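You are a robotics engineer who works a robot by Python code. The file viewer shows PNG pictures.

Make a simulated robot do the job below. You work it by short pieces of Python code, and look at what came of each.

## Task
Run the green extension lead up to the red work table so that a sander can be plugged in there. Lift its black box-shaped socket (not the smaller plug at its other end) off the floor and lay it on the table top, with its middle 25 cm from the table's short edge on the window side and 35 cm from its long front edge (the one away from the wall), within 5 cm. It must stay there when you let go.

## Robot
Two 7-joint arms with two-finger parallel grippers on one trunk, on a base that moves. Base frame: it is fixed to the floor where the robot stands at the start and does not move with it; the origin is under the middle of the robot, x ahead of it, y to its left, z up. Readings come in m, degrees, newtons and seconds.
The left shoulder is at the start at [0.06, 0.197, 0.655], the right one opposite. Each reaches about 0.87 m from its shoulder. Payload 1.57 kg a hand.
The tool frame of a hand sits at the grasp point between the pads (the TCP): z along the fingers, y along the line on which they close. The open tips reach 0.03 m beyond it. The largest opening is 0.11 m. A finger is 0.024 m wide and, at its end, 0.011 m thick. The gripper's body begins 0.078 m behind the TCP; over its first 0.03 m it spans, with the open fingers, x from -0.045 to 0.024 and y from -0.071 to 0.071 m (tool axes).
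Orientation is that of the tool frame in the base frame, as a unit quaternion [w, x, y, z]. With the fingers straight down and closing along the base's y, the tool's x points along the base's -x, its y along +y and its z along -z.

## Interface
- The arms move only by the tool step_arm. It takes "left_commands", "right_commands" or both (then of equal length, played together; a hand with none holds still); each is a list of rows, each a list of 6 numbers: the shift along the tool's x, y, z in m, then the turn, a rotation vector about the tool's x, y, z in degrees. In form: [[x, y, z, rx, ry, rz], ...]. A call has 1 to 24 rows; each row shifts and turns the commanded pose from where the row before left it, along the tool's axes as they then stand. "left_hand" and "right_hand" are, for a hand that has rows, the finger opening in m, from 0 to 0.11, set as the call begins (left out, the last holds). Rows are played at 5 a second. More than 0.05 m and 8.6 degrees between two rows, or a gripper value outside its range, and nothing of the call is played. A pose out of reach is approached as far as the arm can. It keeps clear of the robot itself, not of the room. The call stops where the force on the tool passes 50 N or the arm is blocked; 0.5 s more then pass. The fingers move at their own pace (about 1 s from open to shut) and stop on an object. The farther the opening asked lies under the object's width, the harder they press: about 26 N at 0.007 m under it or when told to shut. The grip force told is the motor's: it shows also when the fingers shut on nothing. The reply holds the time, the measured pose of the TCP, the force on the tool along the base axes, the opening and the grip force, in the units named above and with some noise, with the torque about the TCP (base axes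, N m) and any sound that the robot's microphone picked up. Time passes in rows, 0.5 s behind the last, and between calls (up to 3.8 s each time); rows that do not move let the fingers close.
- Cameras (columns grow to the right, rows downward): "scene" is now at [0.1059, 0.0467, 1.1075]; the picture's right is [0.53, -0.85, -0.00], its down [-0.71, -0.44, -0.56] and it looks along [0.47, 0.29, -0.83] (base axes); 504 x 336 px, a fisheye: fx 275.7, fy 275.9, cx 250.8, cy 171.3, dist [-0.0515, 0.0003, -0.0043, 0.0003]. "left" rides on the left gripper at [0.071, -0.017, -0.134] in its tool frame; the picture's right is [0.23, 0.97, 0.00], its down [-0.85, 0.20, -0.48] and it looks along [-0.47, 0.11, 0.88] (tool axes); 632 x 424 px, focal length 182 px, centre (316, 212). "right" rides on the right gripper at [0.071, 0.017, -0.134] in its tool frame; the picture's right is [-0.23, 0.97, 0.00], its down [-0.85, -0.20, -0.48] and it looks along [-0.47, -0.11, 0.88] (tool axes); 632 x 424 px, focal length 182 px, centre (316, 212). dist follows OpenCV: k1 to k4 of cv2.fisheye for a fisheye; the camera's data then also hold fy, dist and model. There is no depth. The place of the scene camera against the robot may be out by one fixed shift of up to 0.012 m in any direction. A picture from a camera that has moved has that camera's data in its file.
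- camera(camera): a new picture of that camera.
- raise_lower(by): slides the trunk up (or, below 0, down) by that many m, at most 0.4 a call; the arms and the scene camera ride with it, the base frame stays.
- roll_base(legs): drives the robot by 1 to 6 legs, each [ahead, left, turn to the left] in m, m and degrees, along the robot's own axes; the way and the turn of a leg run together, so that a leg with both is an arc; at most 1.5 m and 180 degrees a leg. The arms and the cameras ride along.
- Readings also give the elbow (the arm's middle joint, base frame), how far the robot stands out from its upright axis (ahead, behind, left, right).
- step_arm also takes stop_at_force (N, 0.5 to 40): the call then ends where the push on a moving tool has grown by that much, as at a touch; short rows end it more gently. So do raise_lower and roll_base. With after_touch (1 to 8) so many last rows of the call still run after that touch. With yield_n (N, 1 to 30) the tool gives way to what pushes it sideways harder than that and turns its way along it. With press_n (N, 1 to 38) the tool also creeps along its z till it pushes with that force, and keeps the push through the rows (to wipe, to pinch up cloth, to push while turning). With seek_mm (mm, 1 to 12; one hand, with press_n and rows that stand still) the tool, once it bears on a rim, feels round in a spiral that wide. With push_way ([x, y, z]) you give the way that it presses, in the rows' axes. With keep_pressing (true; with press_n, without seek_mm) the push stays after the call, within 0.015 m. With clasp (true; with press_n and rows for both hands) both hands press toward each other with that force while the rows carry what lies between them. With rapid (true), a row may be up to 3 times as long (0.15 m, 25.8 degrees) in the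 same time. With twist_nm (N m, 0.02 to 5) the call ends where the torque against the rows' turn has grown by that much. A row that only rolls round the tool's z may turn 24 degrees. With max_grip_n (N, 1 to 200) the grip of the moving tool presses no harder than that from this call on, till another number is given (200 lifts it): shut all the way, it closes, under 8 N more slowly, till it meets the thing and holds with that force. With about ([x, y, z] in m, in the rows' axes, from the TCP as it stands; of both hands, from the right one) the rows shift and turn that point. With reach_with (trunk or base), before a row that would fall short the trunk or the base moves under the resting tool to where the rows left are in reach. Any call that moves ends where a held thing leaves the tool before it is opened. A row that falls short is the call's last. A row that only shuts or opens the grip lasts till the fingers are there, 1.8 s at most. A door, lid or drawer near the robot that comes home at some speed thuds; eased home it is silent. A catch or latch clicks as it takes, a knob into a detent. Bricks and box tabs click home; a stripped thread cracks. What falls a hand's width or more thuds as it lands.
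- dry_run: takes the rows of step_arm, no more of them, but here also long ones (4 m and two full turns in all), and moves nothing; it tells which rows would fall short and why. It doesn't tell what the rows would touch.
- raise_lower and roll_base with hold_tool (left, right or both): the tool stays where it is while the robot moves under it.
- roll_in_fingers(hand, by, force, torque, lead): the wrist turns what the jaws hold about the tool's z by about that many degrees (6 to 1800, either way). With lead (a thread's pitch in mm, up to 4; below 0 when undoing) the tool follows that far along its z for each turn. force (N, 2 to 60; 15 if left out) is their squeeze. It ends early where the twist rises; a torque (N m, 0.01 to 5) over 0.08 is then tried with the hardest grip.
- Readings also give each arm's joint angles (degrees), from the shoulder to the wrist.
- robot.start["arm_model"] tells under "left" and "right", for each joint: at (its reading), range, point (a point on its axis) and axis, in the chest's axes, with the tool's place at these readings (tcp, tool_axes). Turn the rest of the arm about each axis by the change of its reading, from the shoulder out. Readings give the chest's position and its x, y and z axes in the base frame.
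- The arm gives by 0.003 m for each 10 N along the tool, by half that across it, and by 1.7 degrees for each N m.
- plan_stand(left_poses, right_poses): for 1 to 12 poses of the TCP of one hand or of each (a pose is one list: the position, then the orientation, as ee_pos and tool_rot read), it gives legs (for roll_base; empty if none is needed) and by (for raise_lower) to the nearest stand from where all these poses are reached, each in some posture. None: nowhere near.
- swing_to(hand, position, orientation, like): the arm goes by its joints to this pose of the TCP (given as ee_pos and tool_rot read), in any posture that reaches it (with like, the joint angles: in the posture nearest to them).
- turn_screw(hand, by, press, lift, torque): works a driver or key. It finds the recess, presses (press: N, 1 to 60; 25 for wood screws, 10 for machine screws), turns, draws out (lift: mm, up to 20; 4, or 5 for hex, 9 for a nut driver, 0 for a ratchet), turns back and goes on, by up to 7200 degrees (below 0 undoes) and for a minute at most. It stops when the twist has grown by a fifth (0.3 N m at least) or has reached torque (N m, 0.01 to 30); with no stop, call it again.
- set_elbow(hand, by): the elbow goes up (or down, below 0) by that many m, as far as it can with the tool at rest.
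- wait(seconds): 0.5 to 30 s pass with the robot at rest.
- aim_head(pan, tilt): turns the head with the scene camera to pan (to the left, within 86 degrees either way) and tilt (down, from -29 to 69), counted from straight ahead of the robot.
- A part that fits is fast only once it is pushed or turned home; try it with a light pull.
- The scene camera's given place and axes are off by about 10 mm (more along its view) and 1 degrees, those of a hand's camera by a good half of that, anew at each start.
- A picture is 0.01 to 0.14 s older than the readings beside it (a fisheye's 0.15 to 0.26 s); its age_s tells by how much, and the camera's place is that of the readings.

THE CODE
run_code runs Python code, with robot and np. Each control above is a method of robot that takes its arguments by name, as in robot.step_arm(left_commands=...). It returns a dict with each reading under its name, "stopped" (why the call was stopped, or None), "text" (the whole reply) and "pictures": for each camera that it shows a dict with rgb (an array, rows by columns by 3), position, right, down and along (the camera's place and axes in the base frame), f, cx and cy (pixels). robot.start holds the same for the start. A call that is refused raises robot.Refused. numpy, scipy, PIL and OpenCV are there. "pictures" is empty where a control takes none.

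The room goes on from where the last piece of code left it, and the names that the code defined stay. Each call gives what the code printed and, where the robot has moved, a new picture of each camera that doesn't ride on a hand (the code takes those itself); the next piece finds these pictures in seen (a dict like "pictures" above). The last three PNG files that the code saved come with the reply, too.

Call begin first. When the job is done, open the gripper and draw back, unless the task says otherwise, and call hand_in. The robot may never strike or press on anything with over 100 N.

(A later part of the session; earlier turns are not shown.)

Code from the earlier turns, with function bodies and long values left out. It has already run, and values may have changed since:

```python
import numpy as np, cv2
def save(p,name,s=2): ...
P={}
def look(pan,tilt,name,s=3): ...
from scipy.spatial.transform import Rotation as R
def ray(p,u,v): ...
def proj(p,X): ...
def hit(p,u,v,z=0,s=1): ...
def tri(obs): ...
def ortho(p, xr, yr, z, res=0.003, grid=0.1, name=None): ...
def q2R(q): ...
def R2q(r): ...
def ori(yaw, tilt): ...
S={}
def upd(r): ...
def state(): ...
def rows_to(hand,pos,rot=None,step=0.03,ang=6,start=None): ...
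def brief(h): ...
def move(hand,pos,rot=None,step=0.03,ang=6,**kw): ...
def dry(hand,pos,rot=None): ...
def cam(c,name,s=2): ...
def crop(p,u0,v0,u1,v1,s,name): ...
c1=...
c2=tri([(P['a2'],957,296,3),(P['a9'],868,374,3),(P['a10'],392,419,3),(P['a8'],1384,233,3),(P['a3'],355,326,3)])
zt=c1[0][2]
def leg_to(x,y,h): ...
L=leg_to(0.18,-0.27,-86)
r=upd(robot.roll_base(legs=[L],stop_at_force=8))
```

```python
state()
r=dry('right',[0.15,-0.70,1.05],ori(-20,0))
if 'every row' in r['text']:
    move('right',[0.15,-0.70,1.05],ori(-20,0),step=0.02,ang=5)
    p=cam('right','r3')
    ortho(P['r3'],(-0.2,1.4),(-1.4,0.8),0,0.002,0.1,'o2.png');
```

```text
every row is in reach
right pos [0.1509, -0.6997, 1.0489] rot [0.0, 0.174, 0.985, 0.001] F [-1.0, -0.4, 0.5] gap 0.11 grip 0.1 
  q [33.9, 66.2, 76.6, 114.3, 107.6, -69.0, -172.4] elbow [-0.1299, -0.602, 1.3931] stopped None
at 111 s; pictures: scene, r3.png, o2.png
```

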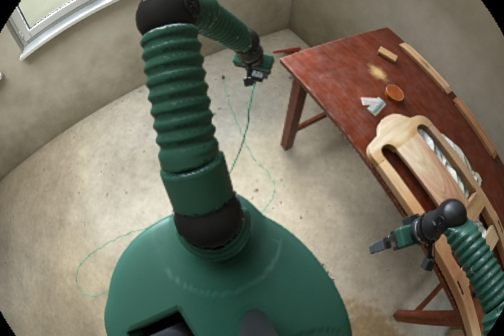

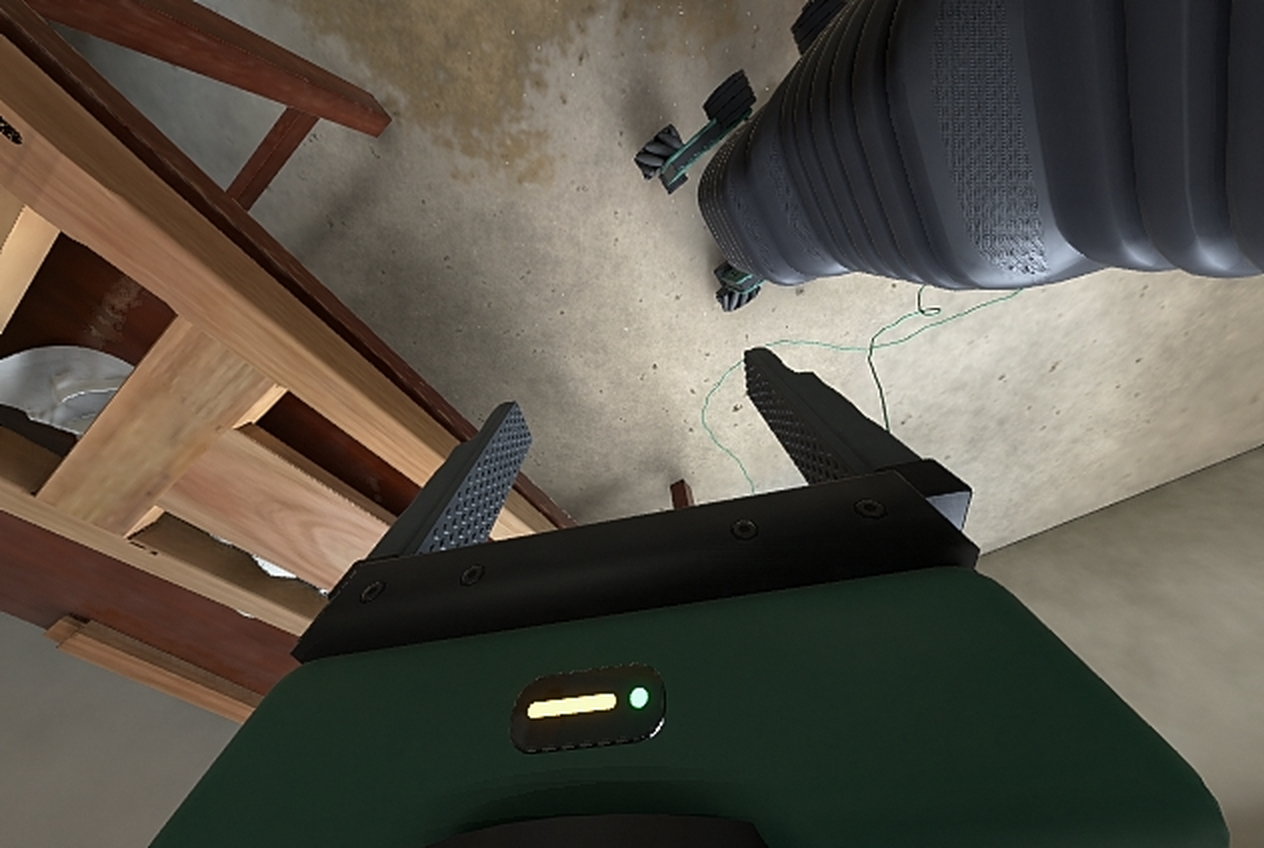

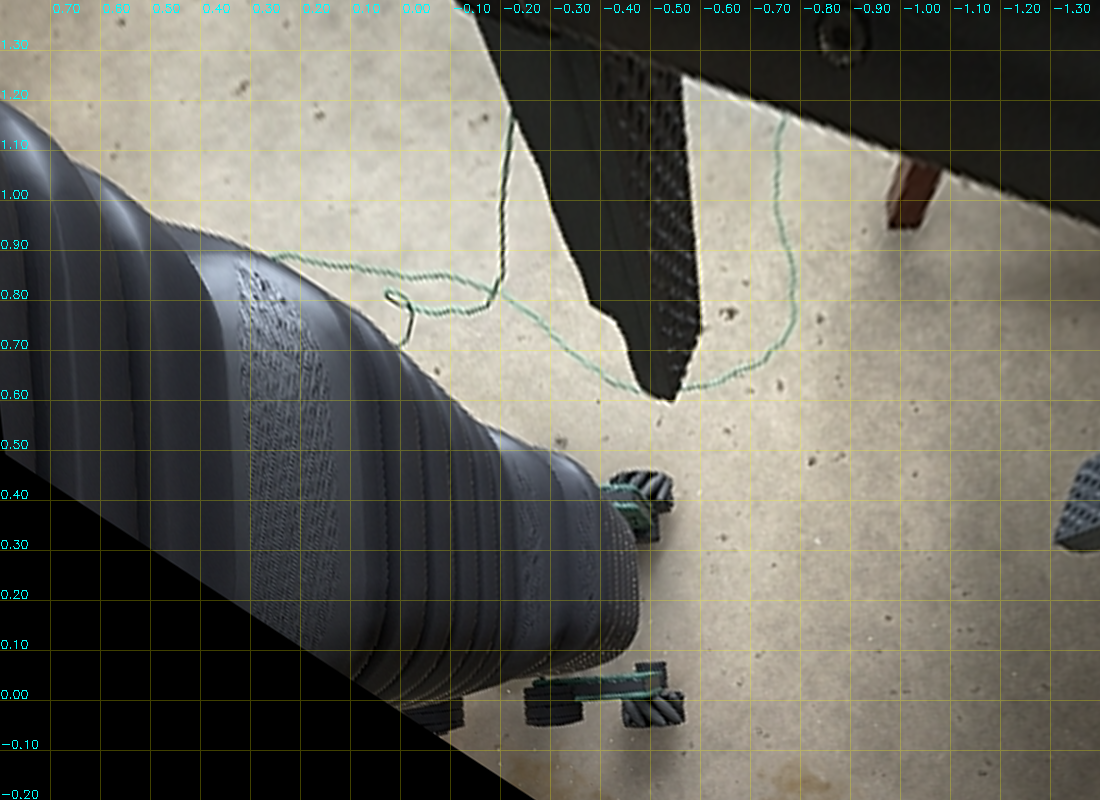

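```python
state()
for yaw in (-70,-85):
  for z in (0.87,1.0,1.08):
    print(yaw,z,end=' '); dry('left',[0.73,-0.89,z],ori(yaw,28))
dry('right',[0.05,-0.72,1.15],ori(-45,20))
```

```text
-70 0.87 every row is in reach
-70 1.0 every row is in reach
-70 1.08 every row is in reach
-85 0.87 left hand would fall short: row 4 (row 4: joint 7 at its end (1 is at the shoulder); short by 0.05 m and 6.0 degrees; another posture of the arm reaches the last pose; with reach_with the robot looks for a place from which the rows are in reach)
-85 1.0 left hand would fall short: row 3 (row 3: joint 7 at its end (1 is at the shoulder); short by 0.033 m and 5.0 degrees; another posture of the arm reaches the last pose; with reach_with the robot looks for a place from which the rows are in reach)
-85 1.08 left hand would fall short: row 3 (row 3: joint 7 at its end (1 is at the shoulder); short by 0.033 m and 5.0 degrees; another posture of the arm reaches the last pose; with reach_with the robot looks for a place from which the rows are in reach)
every row is in reach
at 112 s; pictures: scene
```

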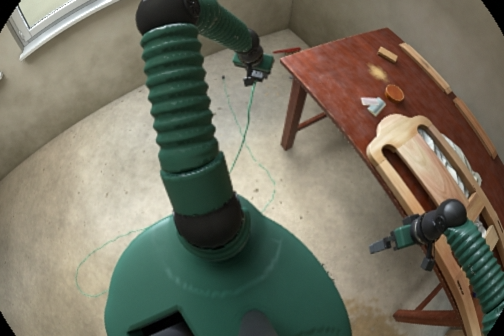

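```python
move('right',[0.05,-0.72,1.15],ori(-45,20),step=0.02,ang=5)
r=upd(robot.swing_to(hand='left',position=[0.80,-0.64,1.05],orientation=R2q(ori(-60,28)),like=[75,42,25,107,-62,14,40])); print(r['text'])
p=cam('left','l10')
p=cam('right','r4')
for yaw in (-85,):
  for z in (0.87,1.0,1.08):
    print(yaw,z,end=' '); dry('left',[0.73,-0.89,z],ori(yaw,28))
```

```text
right pos [0.0498, -0.7209, 1.151] rot [0.16, 0.376, 0.91, -0.065] F [-0.6, -0.1, -0.8] gap 0.11 grip 0.0 
  q [71.8, 61.6, 97.1, 127.4, 111.9, -58.8, -165.4] elbow [-0.2517, -0.4726, 1.4283] stopped None
Traceback (most recent call last):
  File "code21", line 3, in <module>
    r=upd(robot.swing_to(hand='left',position=[0.80,-0.64,1.05],orientation=R2q(ori(-60,28)),like=[75,42,25,107,-62,14,40])); print(r['text'])
          ~~~~~~~~~~~~~~^^^^^^^^^^^^^^^^^^^^^^^^^^^^^^^^^^^^^^^^^^^^^^^^^^^^^^^^^^^^^^^^^^^^^^^^^^^^^^^^^^^^^^^^^^^^^^^^^^^
Refused: it found no way there; nothing moved
at 114 s; pictures: scene
```

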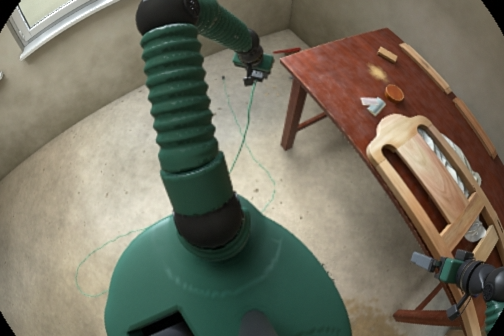

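```python
AM=robot.start['arm_model']
def fk(hand,q,St=None):
    St=St or S; m=AM[hand]; Rr=np.eye(3); t=np.zeros(3)
    for i in range(7):
        a=np.array(m['axis'][i]); a/=np.linalg.norm(a); pt=np.array(m['point'][i])
        Ri=R.from_rotvec(a*np.radians(q[i]-m['at'][i])).as_matrix(); ti=pt-Ri@pt
        t=Rr@ti+t; Rr=Rr@Ri
    pos=Rr@np.array(m['tcp'])+t; rot=Rr@np.array(m['tool_axes']).T
    Cx=np.array(St['chest axes']).T
    return Cx@pos+np.array(St['chest position']), R.from_matrix(Cx@rot)
state()
q=S['left_joint angles']; p_,r_=fk('left',q); print(q,p_,S['left_ee_pos'],R2q(r_),S['left_tool_rot'])
for q6 in (-14,-7,0):
    qq=list(q); qq[5]=q6; p_,r_=fk('left',qq); print(q6,p_,r_.apply([0,0,1]),r_.apply([0,1,0]))
for q5 in (118,90,60,30,0):
    qq=list(q); qq[4]=q5; qq[6]=q[4]+q[6]-q5; p_,r_=fk('left',qq); print(q5,p_,r_.apply([0,0,1]),r_.apply([0,1,0]))
```

```text
[77.3, 42.4, 32.2, 107.3, 118.3, -14.2, -139.8] [ 0.807  -0.6432  1.0551] [0.8081, -0.6441, 1.051] [0.22305853513814436, 0.3848684209423524, 0.890007121954917, -0.10004254761295825] [0.221, 0.386, 0.89, -0.101]
-14 [ 0.807  -0.644   1.0554] [ 0.32   -0.353  -0.8792] [ 0.7304  0.6829 -0.0084]
-7 [ 0.8061 -0.6709  1.0679] [ 0.3163 -0.4636 -0.8276] [ 0.7555  0.6507 -0.0757]
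0 [ 0.8041 -0.6961  1.0834] [ 0.3079 -0.5673 -0.7637] [ 0.7802  0.61   -0.1386]
118 [ 0.8073 -0.6432  1.0552] [ 0.3213 -0.3496 -0.8801] [ 0.7293  0.6842 -0.0056]
90 [ 0.8332 -0.646   1.0677] [ 0.4276 -0.361  -0.8287] [0.6949 0.7176 0.046 ]
60 [ 0.8526 -0.6608  1.0865] [ 0.5075 -0.422  -0.7512] [0.6797 0.7319 0.0481]
30 [ 0.8584 -0.684   1.106 ] [ 0.5315 -0.5173 -0.6708] [0.6984 0.7157 0.0013]
0 [ 0.8491 -0.7093  1.121 ] [ 0.493  -0.6214 -0.609 ] [ 0.7436  0.6643 -0.0759]
at 115 s; pictures: scene
```

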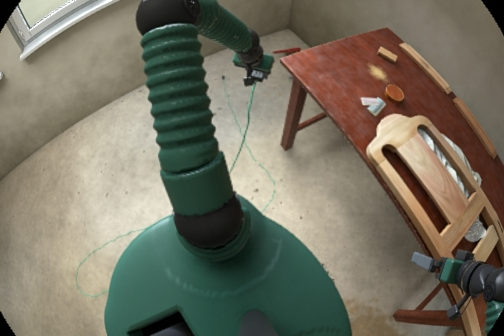

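```python
qq=list(q); qq[5]=-2; p_,r_=fk('left',qq)
move('left',p_,r_,step=0.01,ang=2)
q=S['left_joint angles']; qq=list(q); qq[4]=-10; qq[5]=6; qq[6]=q[4]+q[6]+10
p_,r_=fk('left',qq); print(qq,p_)
try:
    r=upd(robot.swing_to(hand='left',position=[float(x) for x in p_],orientation=R2q(r_),like=[float(x) for x in qq])); brief('left')
except Exception as e: print(e)
p=cam('left','l10')
for yaw in (-85,):
  for z in (0.87,1.0,1.08):
    print(yaw,z,end=' '); dry('left',[0.73,-0.89,z],ori(yaw,28))
```

```text
left pos [0.8031, -0.6888, 1.0785] rot [0.268, 0.388, 0.861, -0.191] F [0.0, -0.2, -0.7] gap 0.0388 grip 26.0 
  q [76.3, 41.2, 31.1, 108.1, 115.7, -1.3, -136.0] elbow [0.6, -0.3741, 1.4887] stopped None
[76.3, 41.2, 31.1, 108.1, -10, 6, -10.299999999999997] [ 0.7838 -0.6821  1.0711]
it found no way there; nothing moved
-85 0.87 left hand would fall short: row 3 (row 3: joint 7 at its end (1 is at the shoulder); short by 0.055 m and 7.0 degrees; another posture of the arm reaches the last pose; with reach_with the robot looks for a place from which the rows are in reach)
-85 1.0 left hand would fall short: row 3 (row 3: joint 7 at its end (1 is at the shoulder); short by 0.031 m and 5.0 degrees; another posture of the arm reaches the last pose; with reach_with the robot looks for a place from which the rows are in reach)
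-85 1.08 left hand would fall short: row 3 (row 3: joint 7 at its end (1 is at the shoulder); short by 0.029 m and 5.0 degrees; another posture of the arm reaches the last pose; with reach_with the robot looks for a place from which the rows are in reach)
at 117 s; pictures: scene, l10.png
```

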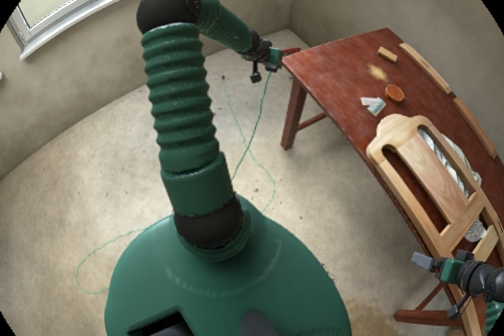

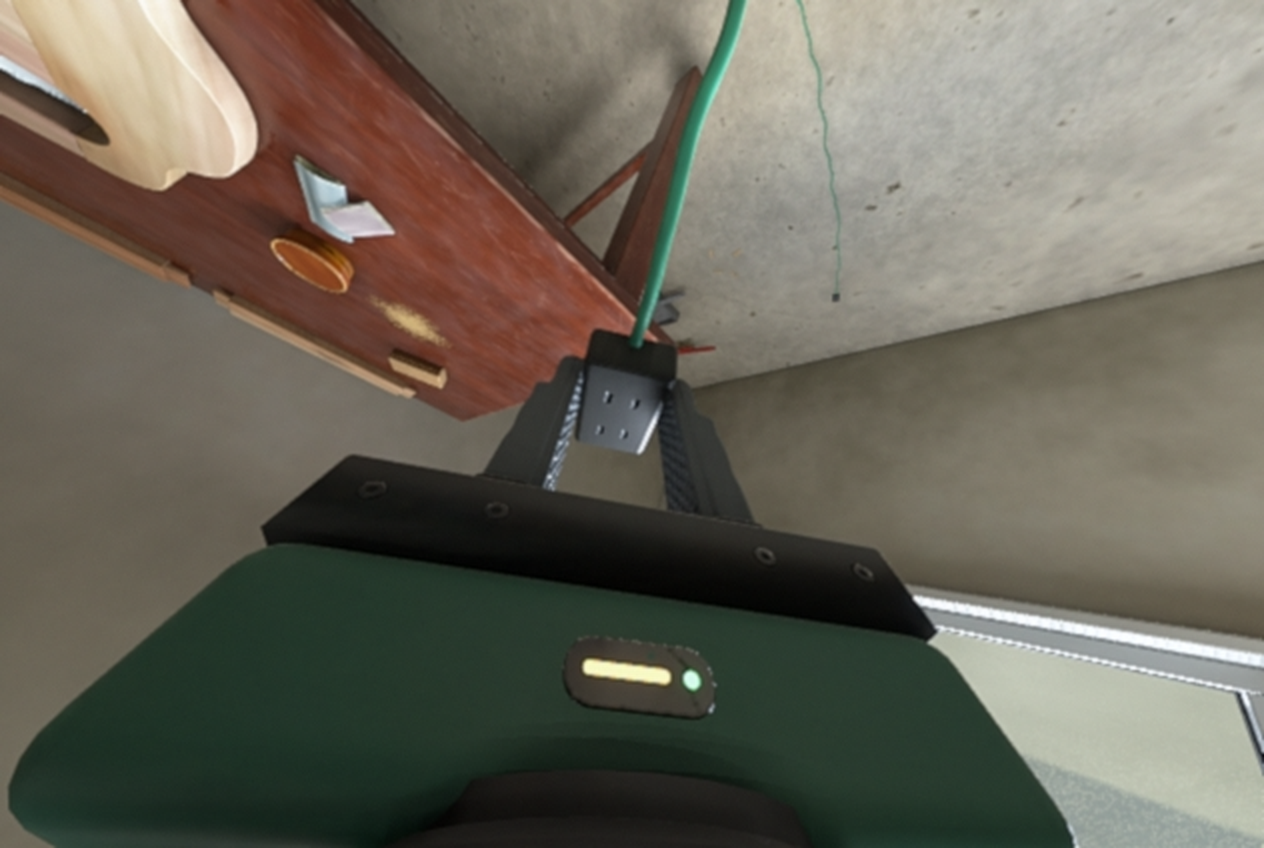

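```python
state(); q=np.array(S['left_joint angles']); s57=q[4]+q[6]
path=[]
for q6 in (2,6,10,14):
    qq=q.copy(); qq[5]=q6; path.append(qq)
for q5 in np.linspace(q[4],10,13)[1:]:
    qq=q.copy(); qq[5]=14; qq[4]=q5; qq[6]=s57-q5; path.append(qq)
prev=fk('left',q); rows=[]
for qq in path:
    cur=fk('left',qq); rows+=rows_to('left',cur[0],cur[1],0.03,6,start=prev); prev=cur; print(cur[0],end='')
print(len(rows)); r=robot.dry_run(left_commands=rows); print(r['text'])
if 'every row' in r['text']:
    r=upd(robot.step_arm(left_commands=rows)); brief('left')
    p=cam('left','l10')
    for yaw in (-85,):
      for z in (0.87,1.0,1.08):
        print(yaw,z,end=' '); dry('left',[0.73,-0.89,z],ori(yaw,28))
```

```text
[ 0.8003 -0.7009  1.09  ][ 0.7975 -0.7142  1.1001][ 0.7943 -0.7268  1.111 ][ 0.7909 -0.7386  1.1227][ 0.7825 -0.7386  1.1193][ 0.7745 -0.7374  1.1152][ 0.7672 -0.7351  1.1105][ 0.7606 -0.7317  1.1054][ 0.7549 -0.7273  1.0999][ 0.7502 -0.7221  1.0942][ 0.7467 -0.7161  1.0885][ 0.7445 -0.7095  1.0827][ 0.7435 -0.7024  1.0772][ 0.7439 -0.695   1.072 ][ 0.7455 -0.6876  1.0673][ 0.7484 -0.6801  1.0631]16
every row is in reach
left pos [0.7476, -0.6816, 1.0608] rot [0.156, 0.422, 0.868, -0.21] F [-0.3, 0.6, -1.4] gap 0.0388 grip 26.2 
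  q [57.9, 36.6, 7.7, 108.3, 52.6, 21.2, -65.4] elbow [0.5646, -0.4227, 1.5056] stopped None
-85 0.87 every row is in reach
-85 1.0 every row is in reach
-85 1.08 every row is in reach
at 121 s; pictures: scene, l10.png
```

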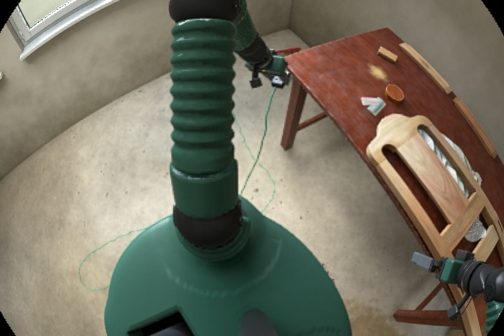

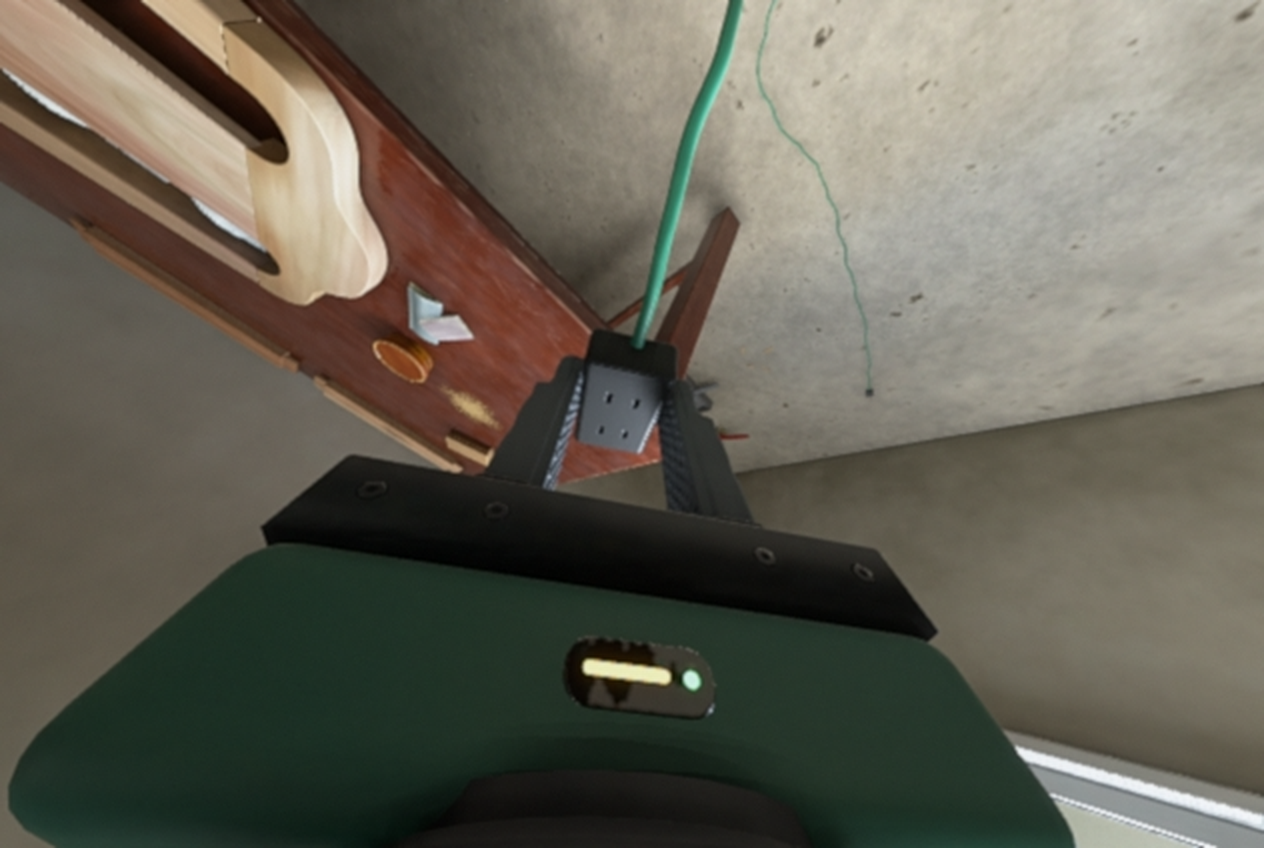

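```python
move('left',[0.76,-0.66,1.05],ori(-86,28),step=0.01,ang=3)
L=leg_to(0.27,-0.61,-87); print(L)
r=upd(robot.roll_base(legs=[L],stop_at_force=8)); print(r['text'])
p=cam('left','l11')
p=cam('right','r5')
p=look(30,55,'a13',3)
```

```text
left pos [0.7595, -0.6608, 1.0487] rot [0.176, 0.664, 0.708, -0.165] F [0.1, 0.3, -0.6] gap 0.0389 grip 25.6 
  q [64.0, 39.9, 11.4, 104.3, 39.1, 25.2, -90.0] elbow [0.5862, -0.4105, 1.495] stopped None
[0.34328896473238474, 0.07224546944074407, -0.29999999999999716]
t: 131.5
left_ee_pos: [0.853, -1.0046, 1.0481]
left_tool_rot: [0.175, 0.664, 0.707, -0.166]
left_force: [-0.1, 1.1, -2.0]
left_moment: [-0.04, -0.02, 0.0]
left_finger_gap: 0.0389
left_grip_force: 25.9
left_joint angles: [64.0, 39.9, 11.4, 104.3, 39.1, 25.2, -89.9]
left_elbow: [0.6786, -0.7516, 1.492]
right_ee_pos: [0.1428, -1.0635, 1.1515]
right_tool_rot: [0.159, 0.377, 0.91, -0.066]
right_force: [-0.2, -0.2, -0.1]
right_moment: [0.05, -0.01, -0.04]
right_finger_gap: 0.11
right_grip_force: 0.1
right_joint angles: [71.8, 61.5, 97.2, 127.3, 112.1, -59.0, -165.5]
right_elbow: [-0.1611, -0.8135, 1.427]
trunk travel left (down, up): [-0.771, 0.219]
robot x, y, heading: [0.2741, -0.6121, -86.9]
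stands out: [0.505, 0.302, 0.613, 0.518]
chest position: [0.2749, -0.6119, 1.2748]
chest axes: [[0.0546, -0.9985, -0.0014], [0.9985, 0.0546, -0.0016], [0.0017, -0.0013, 1.0]]
head pan, tilt: [60.0, 65.1]
a13 [ 0.3237 -0.7158  1.7299] [ 0.3132 -0.4793 -0.8199]
at 133 s; pictures: scene, l11.png, r5.png, a13.png
```

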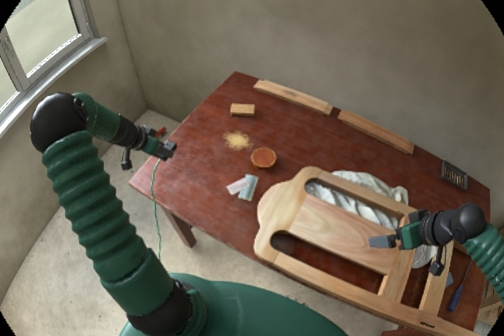

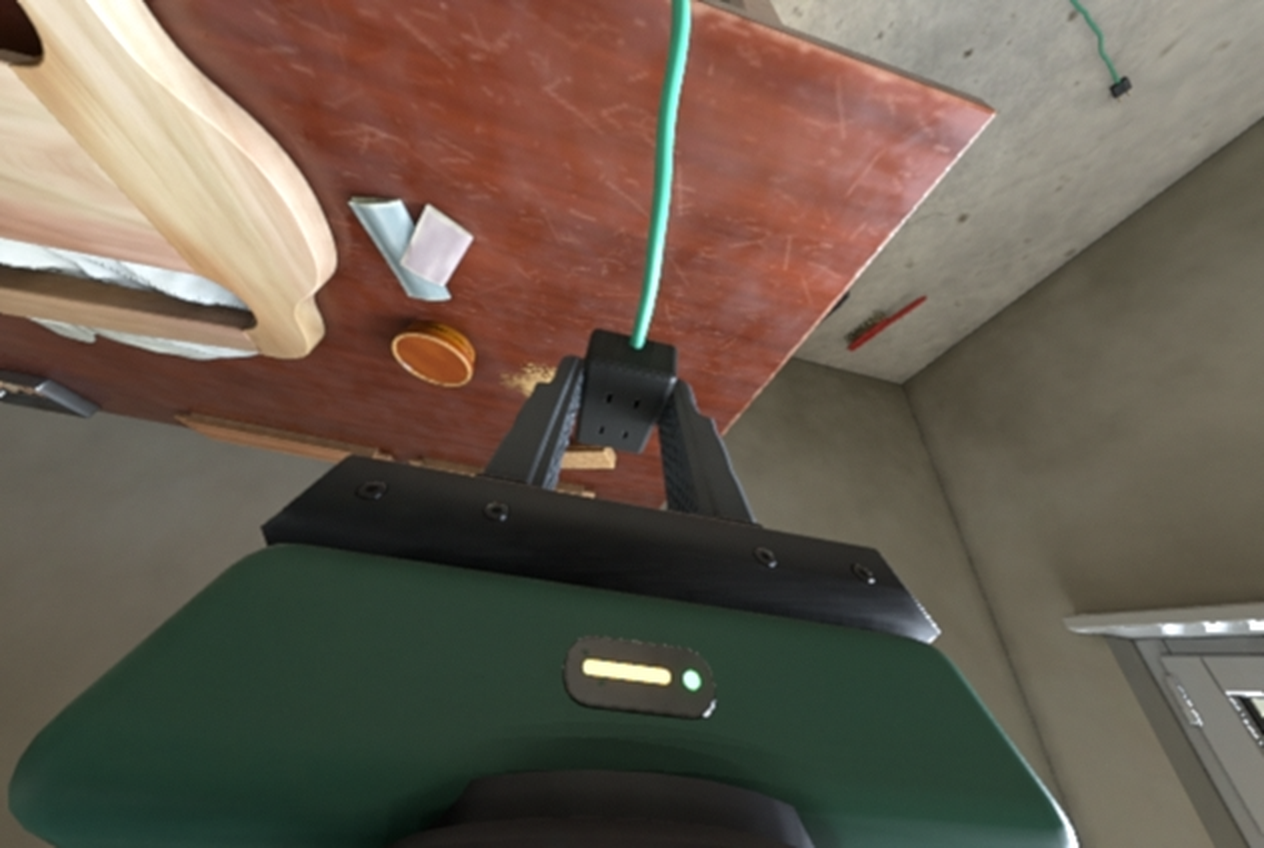

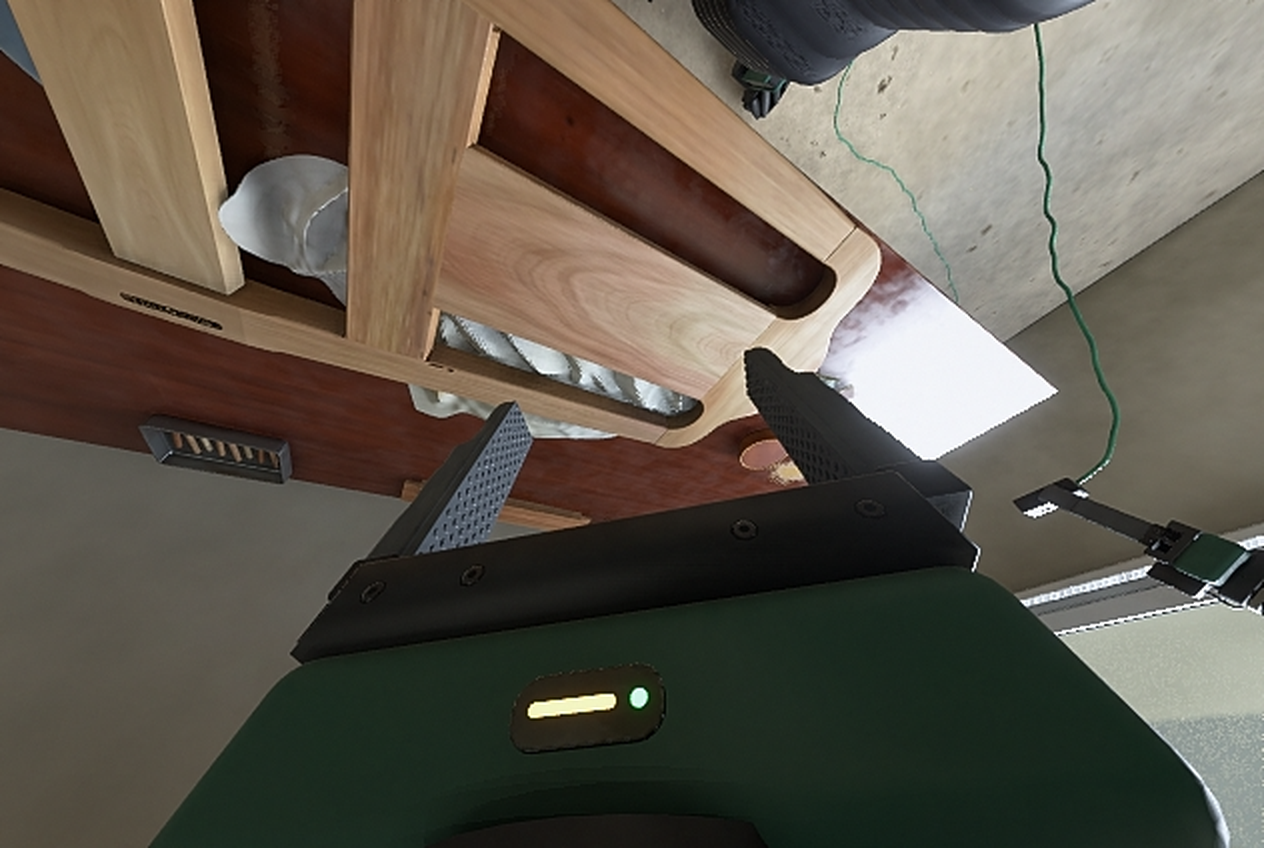

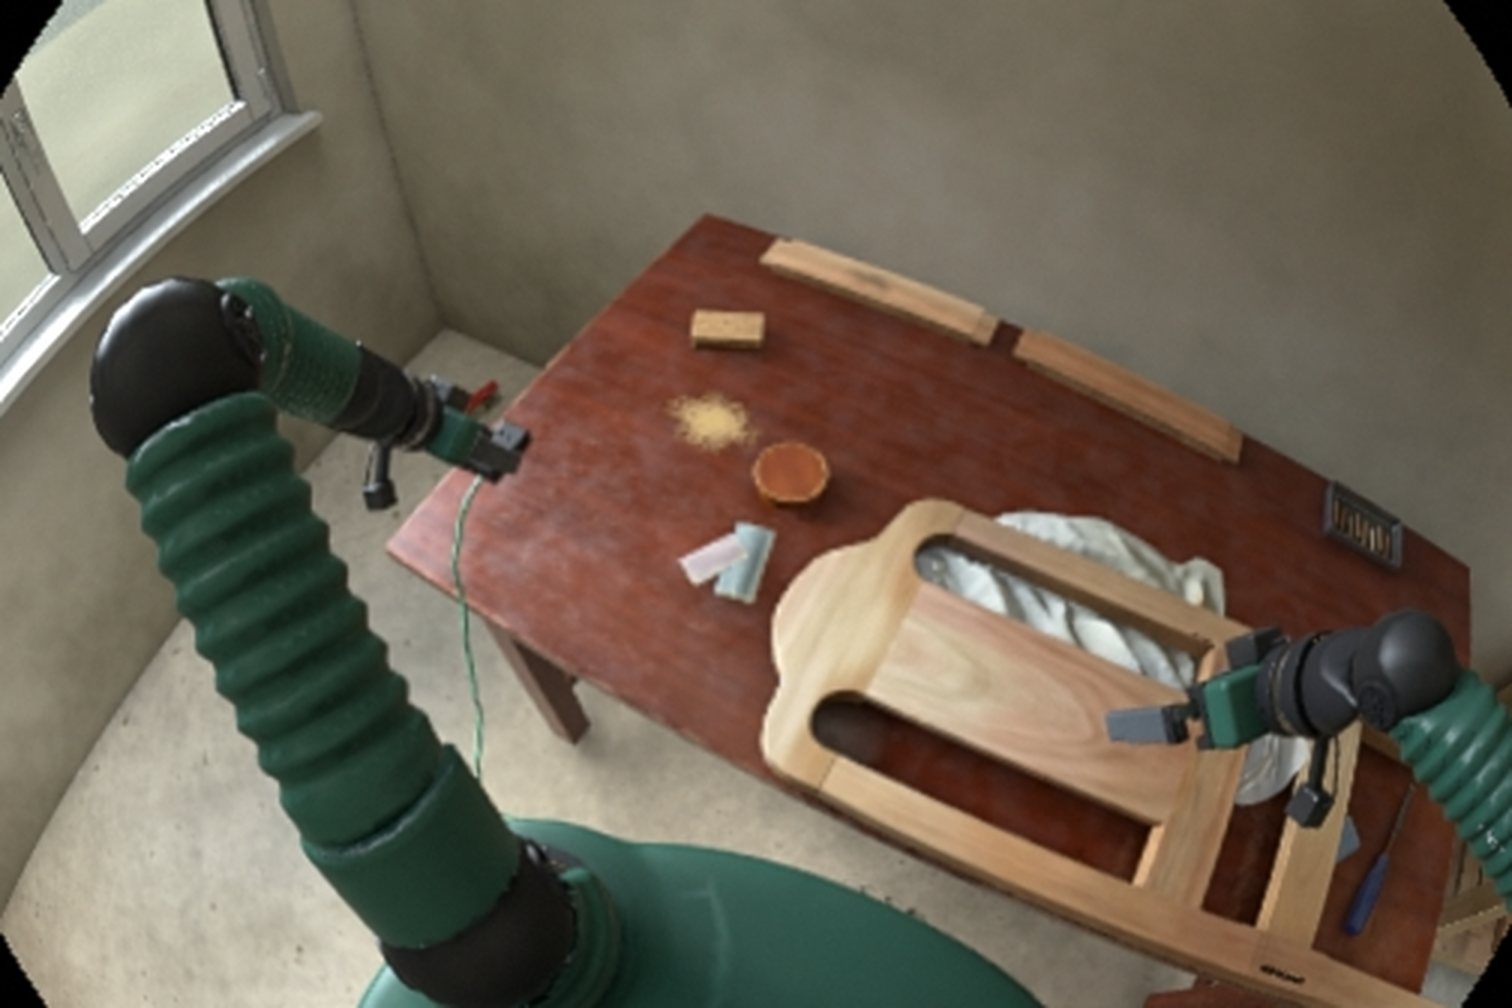

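```python
c1=tri([(P['a2'],697,366,3),(P['a3'],118,472,3),(P['a9'],642,533,3),(P['a12'],840,177,3),(P['a13'],387,547,3),(P['l11'],996,112,2),(P['r5'],1057,391,2),(P['r2'],404,441,2)])
print(c1)
print(tri([(P['a13'],387,547,3),(P['l11'],996,112,2),(P['r5'],1057,391,2)]))
print('rag corner',tri([(P['l11'],473,237,2),(P['a13'],679,562,3),(P['l9'],302,305,2),(P['l10'],472,337,2)]))
print('rag corner left only',tri([(P['l11'],473,237,2),(P['l9'],302,305,2),(P['l10'],472,337,2)]))
for z in (0.80,0.82,0.84):
    print(z,hit(P['l11'],996,112,z,2),hit(P['a13'],387,547,z,3),hit(P['r5'],1057,391,z,2),hit(P['l11'],725,434,z,2),hit(P['a13'],706,213,z,3))
ortho(P['l11'],(0.5,1.2),(-1.6,-0.8),0.82,0.0008,0.05,'o1.png');
ortho(P['a13'],(0.3,1.2),(-1.9,-0.8),0.82,0.001,0.1,'o2.png');
```

```text
(array([ 1.0691, -0.911 ,  0.8179]), [0.0143, 0.0098, 0.0192, 0.0182, 0.0087, 0.0241, 0.0232, 0.0181])
(array([ 1.0695, -0.913 ,  0.798 ]), [0.0194, 0.014, 0.0059])
rag corner (array([ 0.6938, -1.1219,  0.8032]), [0.006, 0.0263, 0.0104, 0.0109])
rag corner left only (array([ 0.6863, -1.1235,  0.7936]), [0.0022, 0.0022, 0.0004])
0.8 [ 1.0525 -0.9073  0.8   ] [ 1.0912 -0.9225  0.8   ] [ 1.0525 -0.9116  0.8   ] [ 1.0715 -1.3347  0.8   ] [ 1.1564 -1.8184  0.8   ]
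0.82 [ 1.0391 -0.9057  0.82  ] [ 1.0747 -0.9181  0.82  ] [ 1.0093 -0.9142  0.82  ] [ 1.0569 -1.3075  0.82  ] [ 1.1384 -1.7947  0.82  ]
0.84 [ 1.0257 -0.9041  0.84  ] [ 1.0582 -0.9136  0.84  ] [ 0.9662 -0.9169  0.84  ] [ 1.0424 -1.2804  0.84  ] [ 1.1205 -1.771   0.84  ]
at 133 s; pictures: o1.png, o2.png
```

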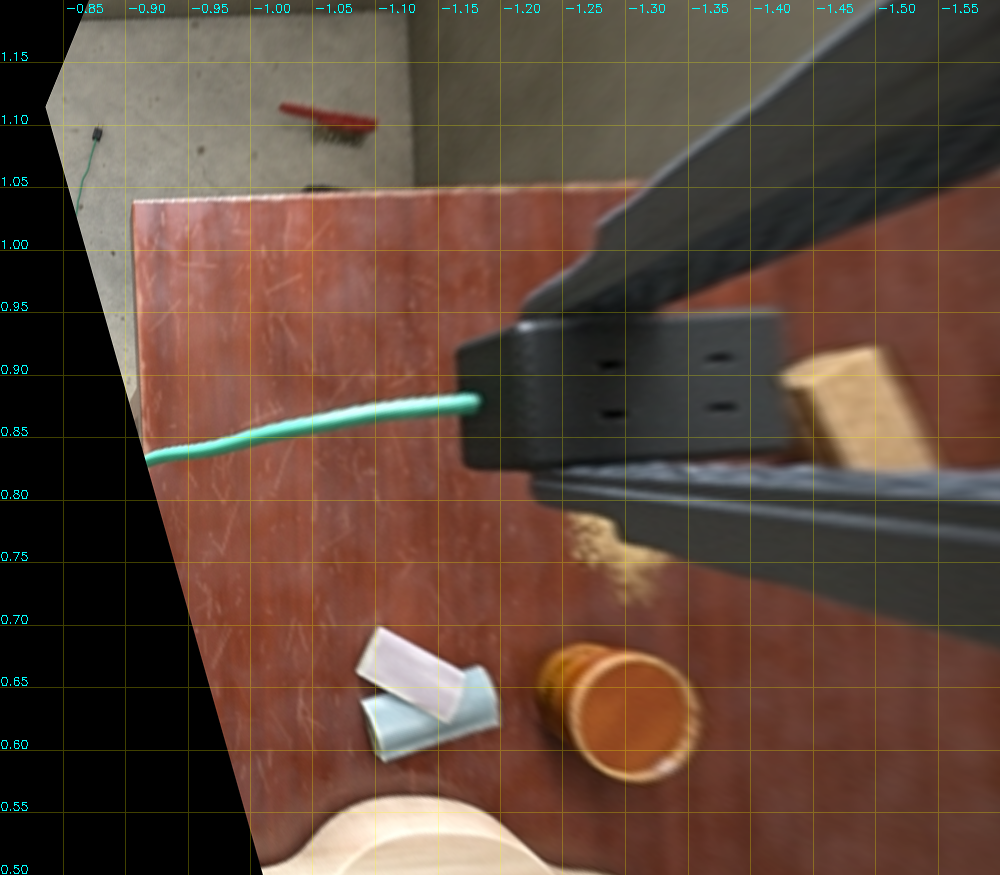

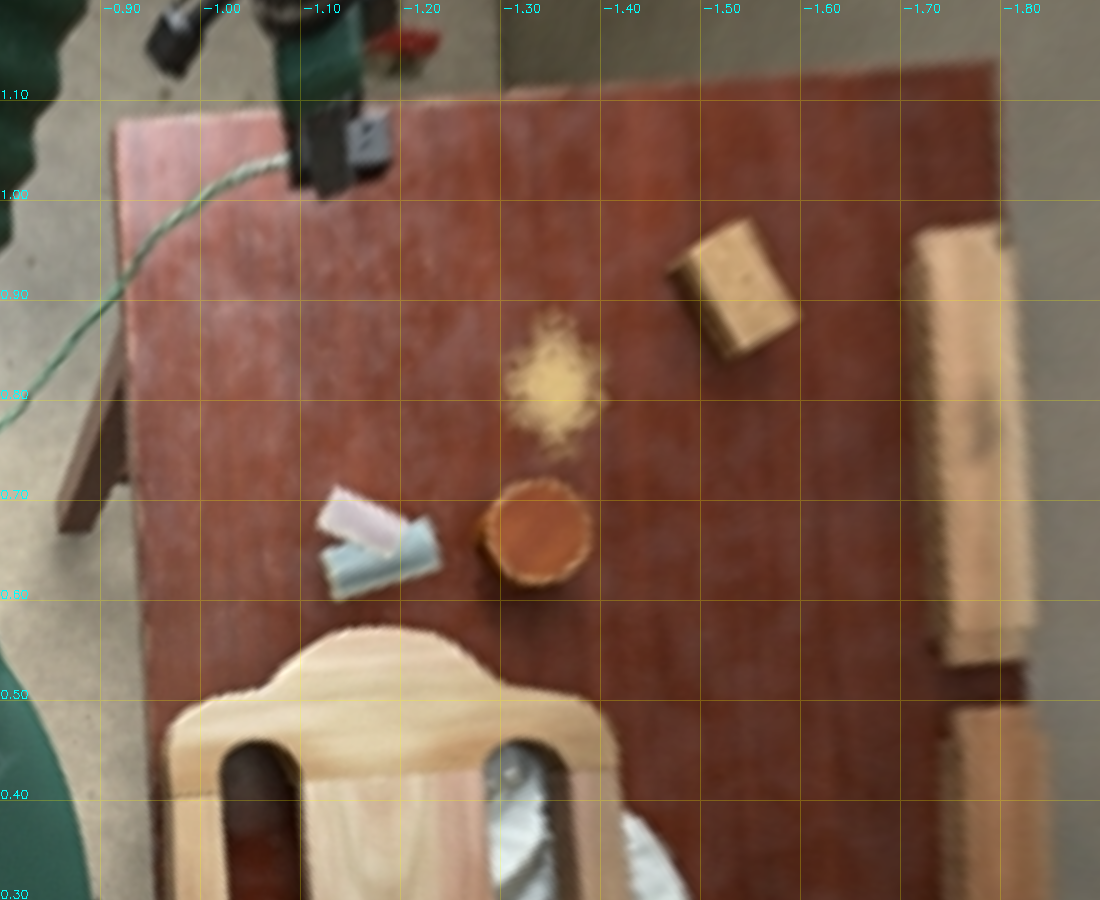

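```python
state()
Rp=ori(-87,28)
r=dry('left',[0.835,-1.245,1.08],Rp)
if 'every row' in r['text']:
    move('left',[0.835,-1.245,1.08],Rp,step=0.012)
    p=cam('left','l12')
    r=upd(robot.raise_lower(by=0.18,stop_at_force=6)); brief('left')
    p=cam('left','l13')
    p=cam('right','r6')
    print(state()['left_mean force'])
```

```text
every row is in reach
left pos [0.8354, -1.2444, 1.0781] rot [0.176, 0.668, 0.703, -0.166] F [-0.5, 0.8, -0.7] gap 0.0389 grip 25.8 
  q [32.4, 62.2, -4.1, 52.0, 27.1, 44.8, -49.6] elbow [0.6409, -0.894, 1.389] stopped None
left pos [0.8358, -1.2446, 1.2587] rot [0.176, 0.668, 0.703, -0.166] F [0.3, 0.6, -1.2] gap 0.0389 grip 26.3 
  q [31.8, 62.0, -5.4, 52.2, 28.5, 45.0, -50.2] elbow [0.6434, -0.8933, 1.5703] stopped None
[-0.07, 0.43, -1.15]
at 151 s; pictures: scene, l12.png, l13.png, r6.png
```

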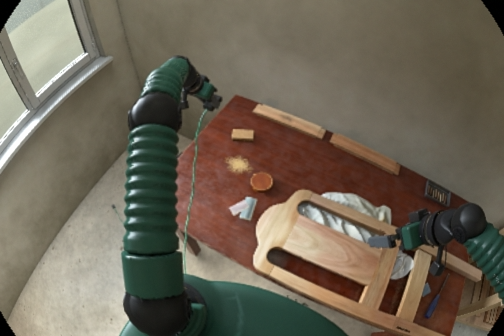

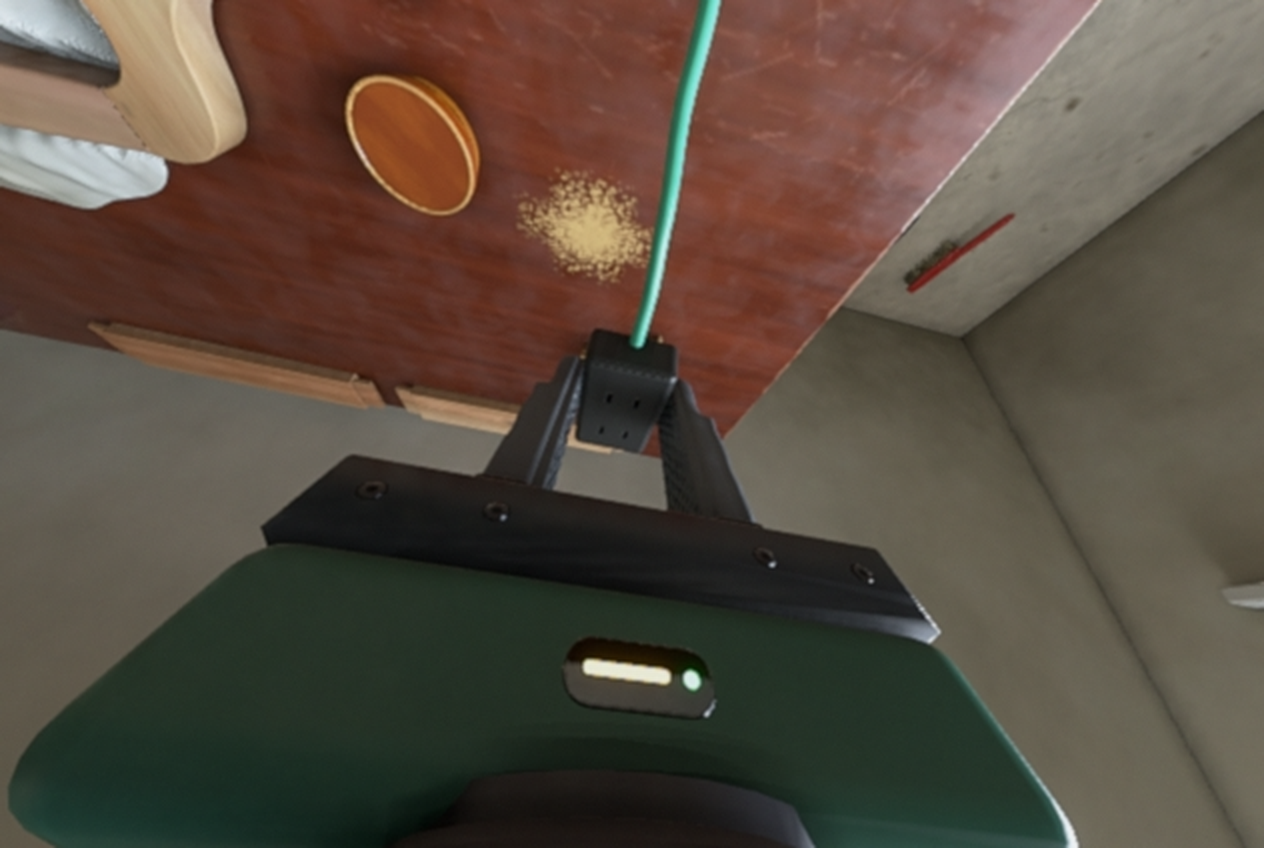

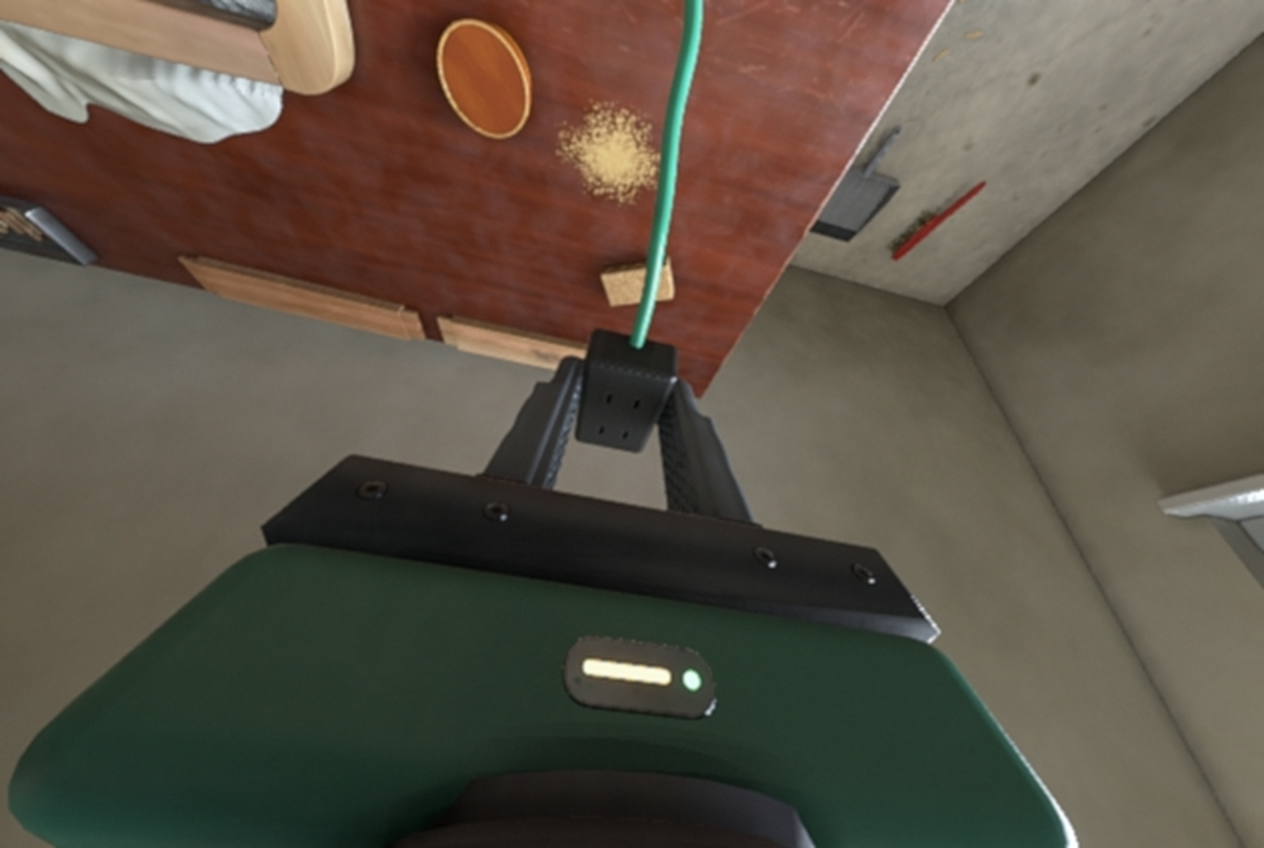

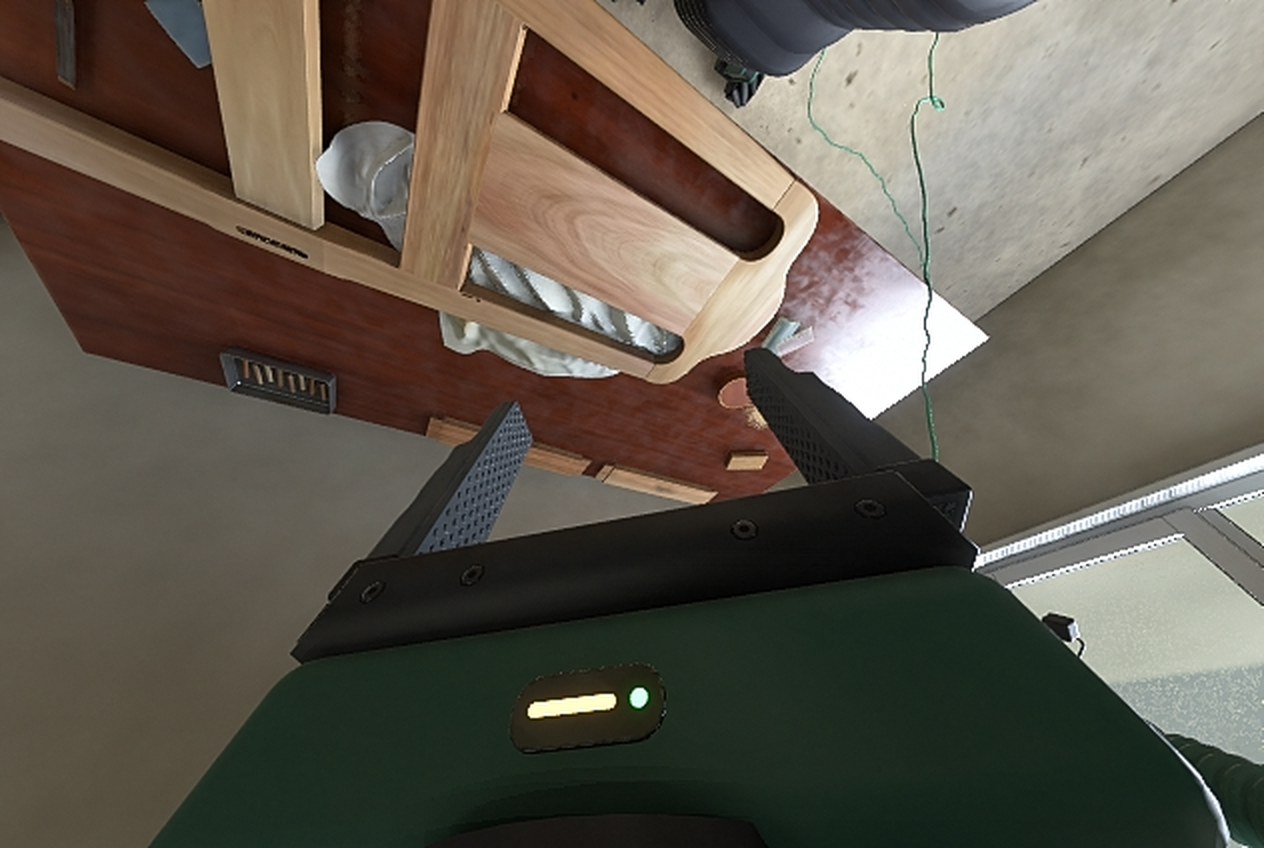

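```python
print('sawdust',tri([(P['l12'],589,228,2),(P['l13'],612,153,2),(P['l10'],470,405,2),(P['l9'],323,391,2)]))
print('sawdust',tri([(P['l12'],589,228,2),(P['l13'],612,153,2)]))
print('corner right cam',tri([(P['r5'],1057,391,2),(P['r6'],988,338,2),(P['r2'],404,441,2)]))
r=upd(robot.raise_lower(by=-0.28,stop_at_force=6)); brief('left'); brief('right')
p=cam('left','l14')
p=cam('right','r7')
p=cam('scene','a14',3)
print(state()['left_mean force'])
```

```text
sawdust (array([ 0.7779, -1.3328,  0.791 ]), [0.0031, 0.0036, 0.0036, 0.0035])
sawdust (array([ 0.7821, -1.3245,  0.8071]), [0.0002, 0.0002])
corner right cam (array([ 1.0604, -0.9125,  0.7981]), [0.0021, 0.0024, 0.0035])
left pos [0.8362, -1.2448, 0.9795] rot [0.176, 0.668, 0.703, -0.166] F [-0.4, -0.4, -0.3] gap 0.0389 grip 25.7 
  q [31.7, 62.3, -5.5, 51.8, 28.6, 45.2, -50.1] elbow [0.6412, -0.8947, 1.2874] stopped None
right pos [0.1405, -1.0613, 1.0525] rot [0.16, 0.377, 0.91, -0.066] F [0.2, 0.6, 0.7] gap 0.11 grip 0.0 
  q [72.0, 61.4, 97.5, 127.4, 112.3, -59.1, -165.6] elbow [-0.1578, -0.8097, 1.3265] stopped None
[0.05, -0.28, -0.58]
at 170 s; pictures: scene, l14.png, r7.png, a14.png
```

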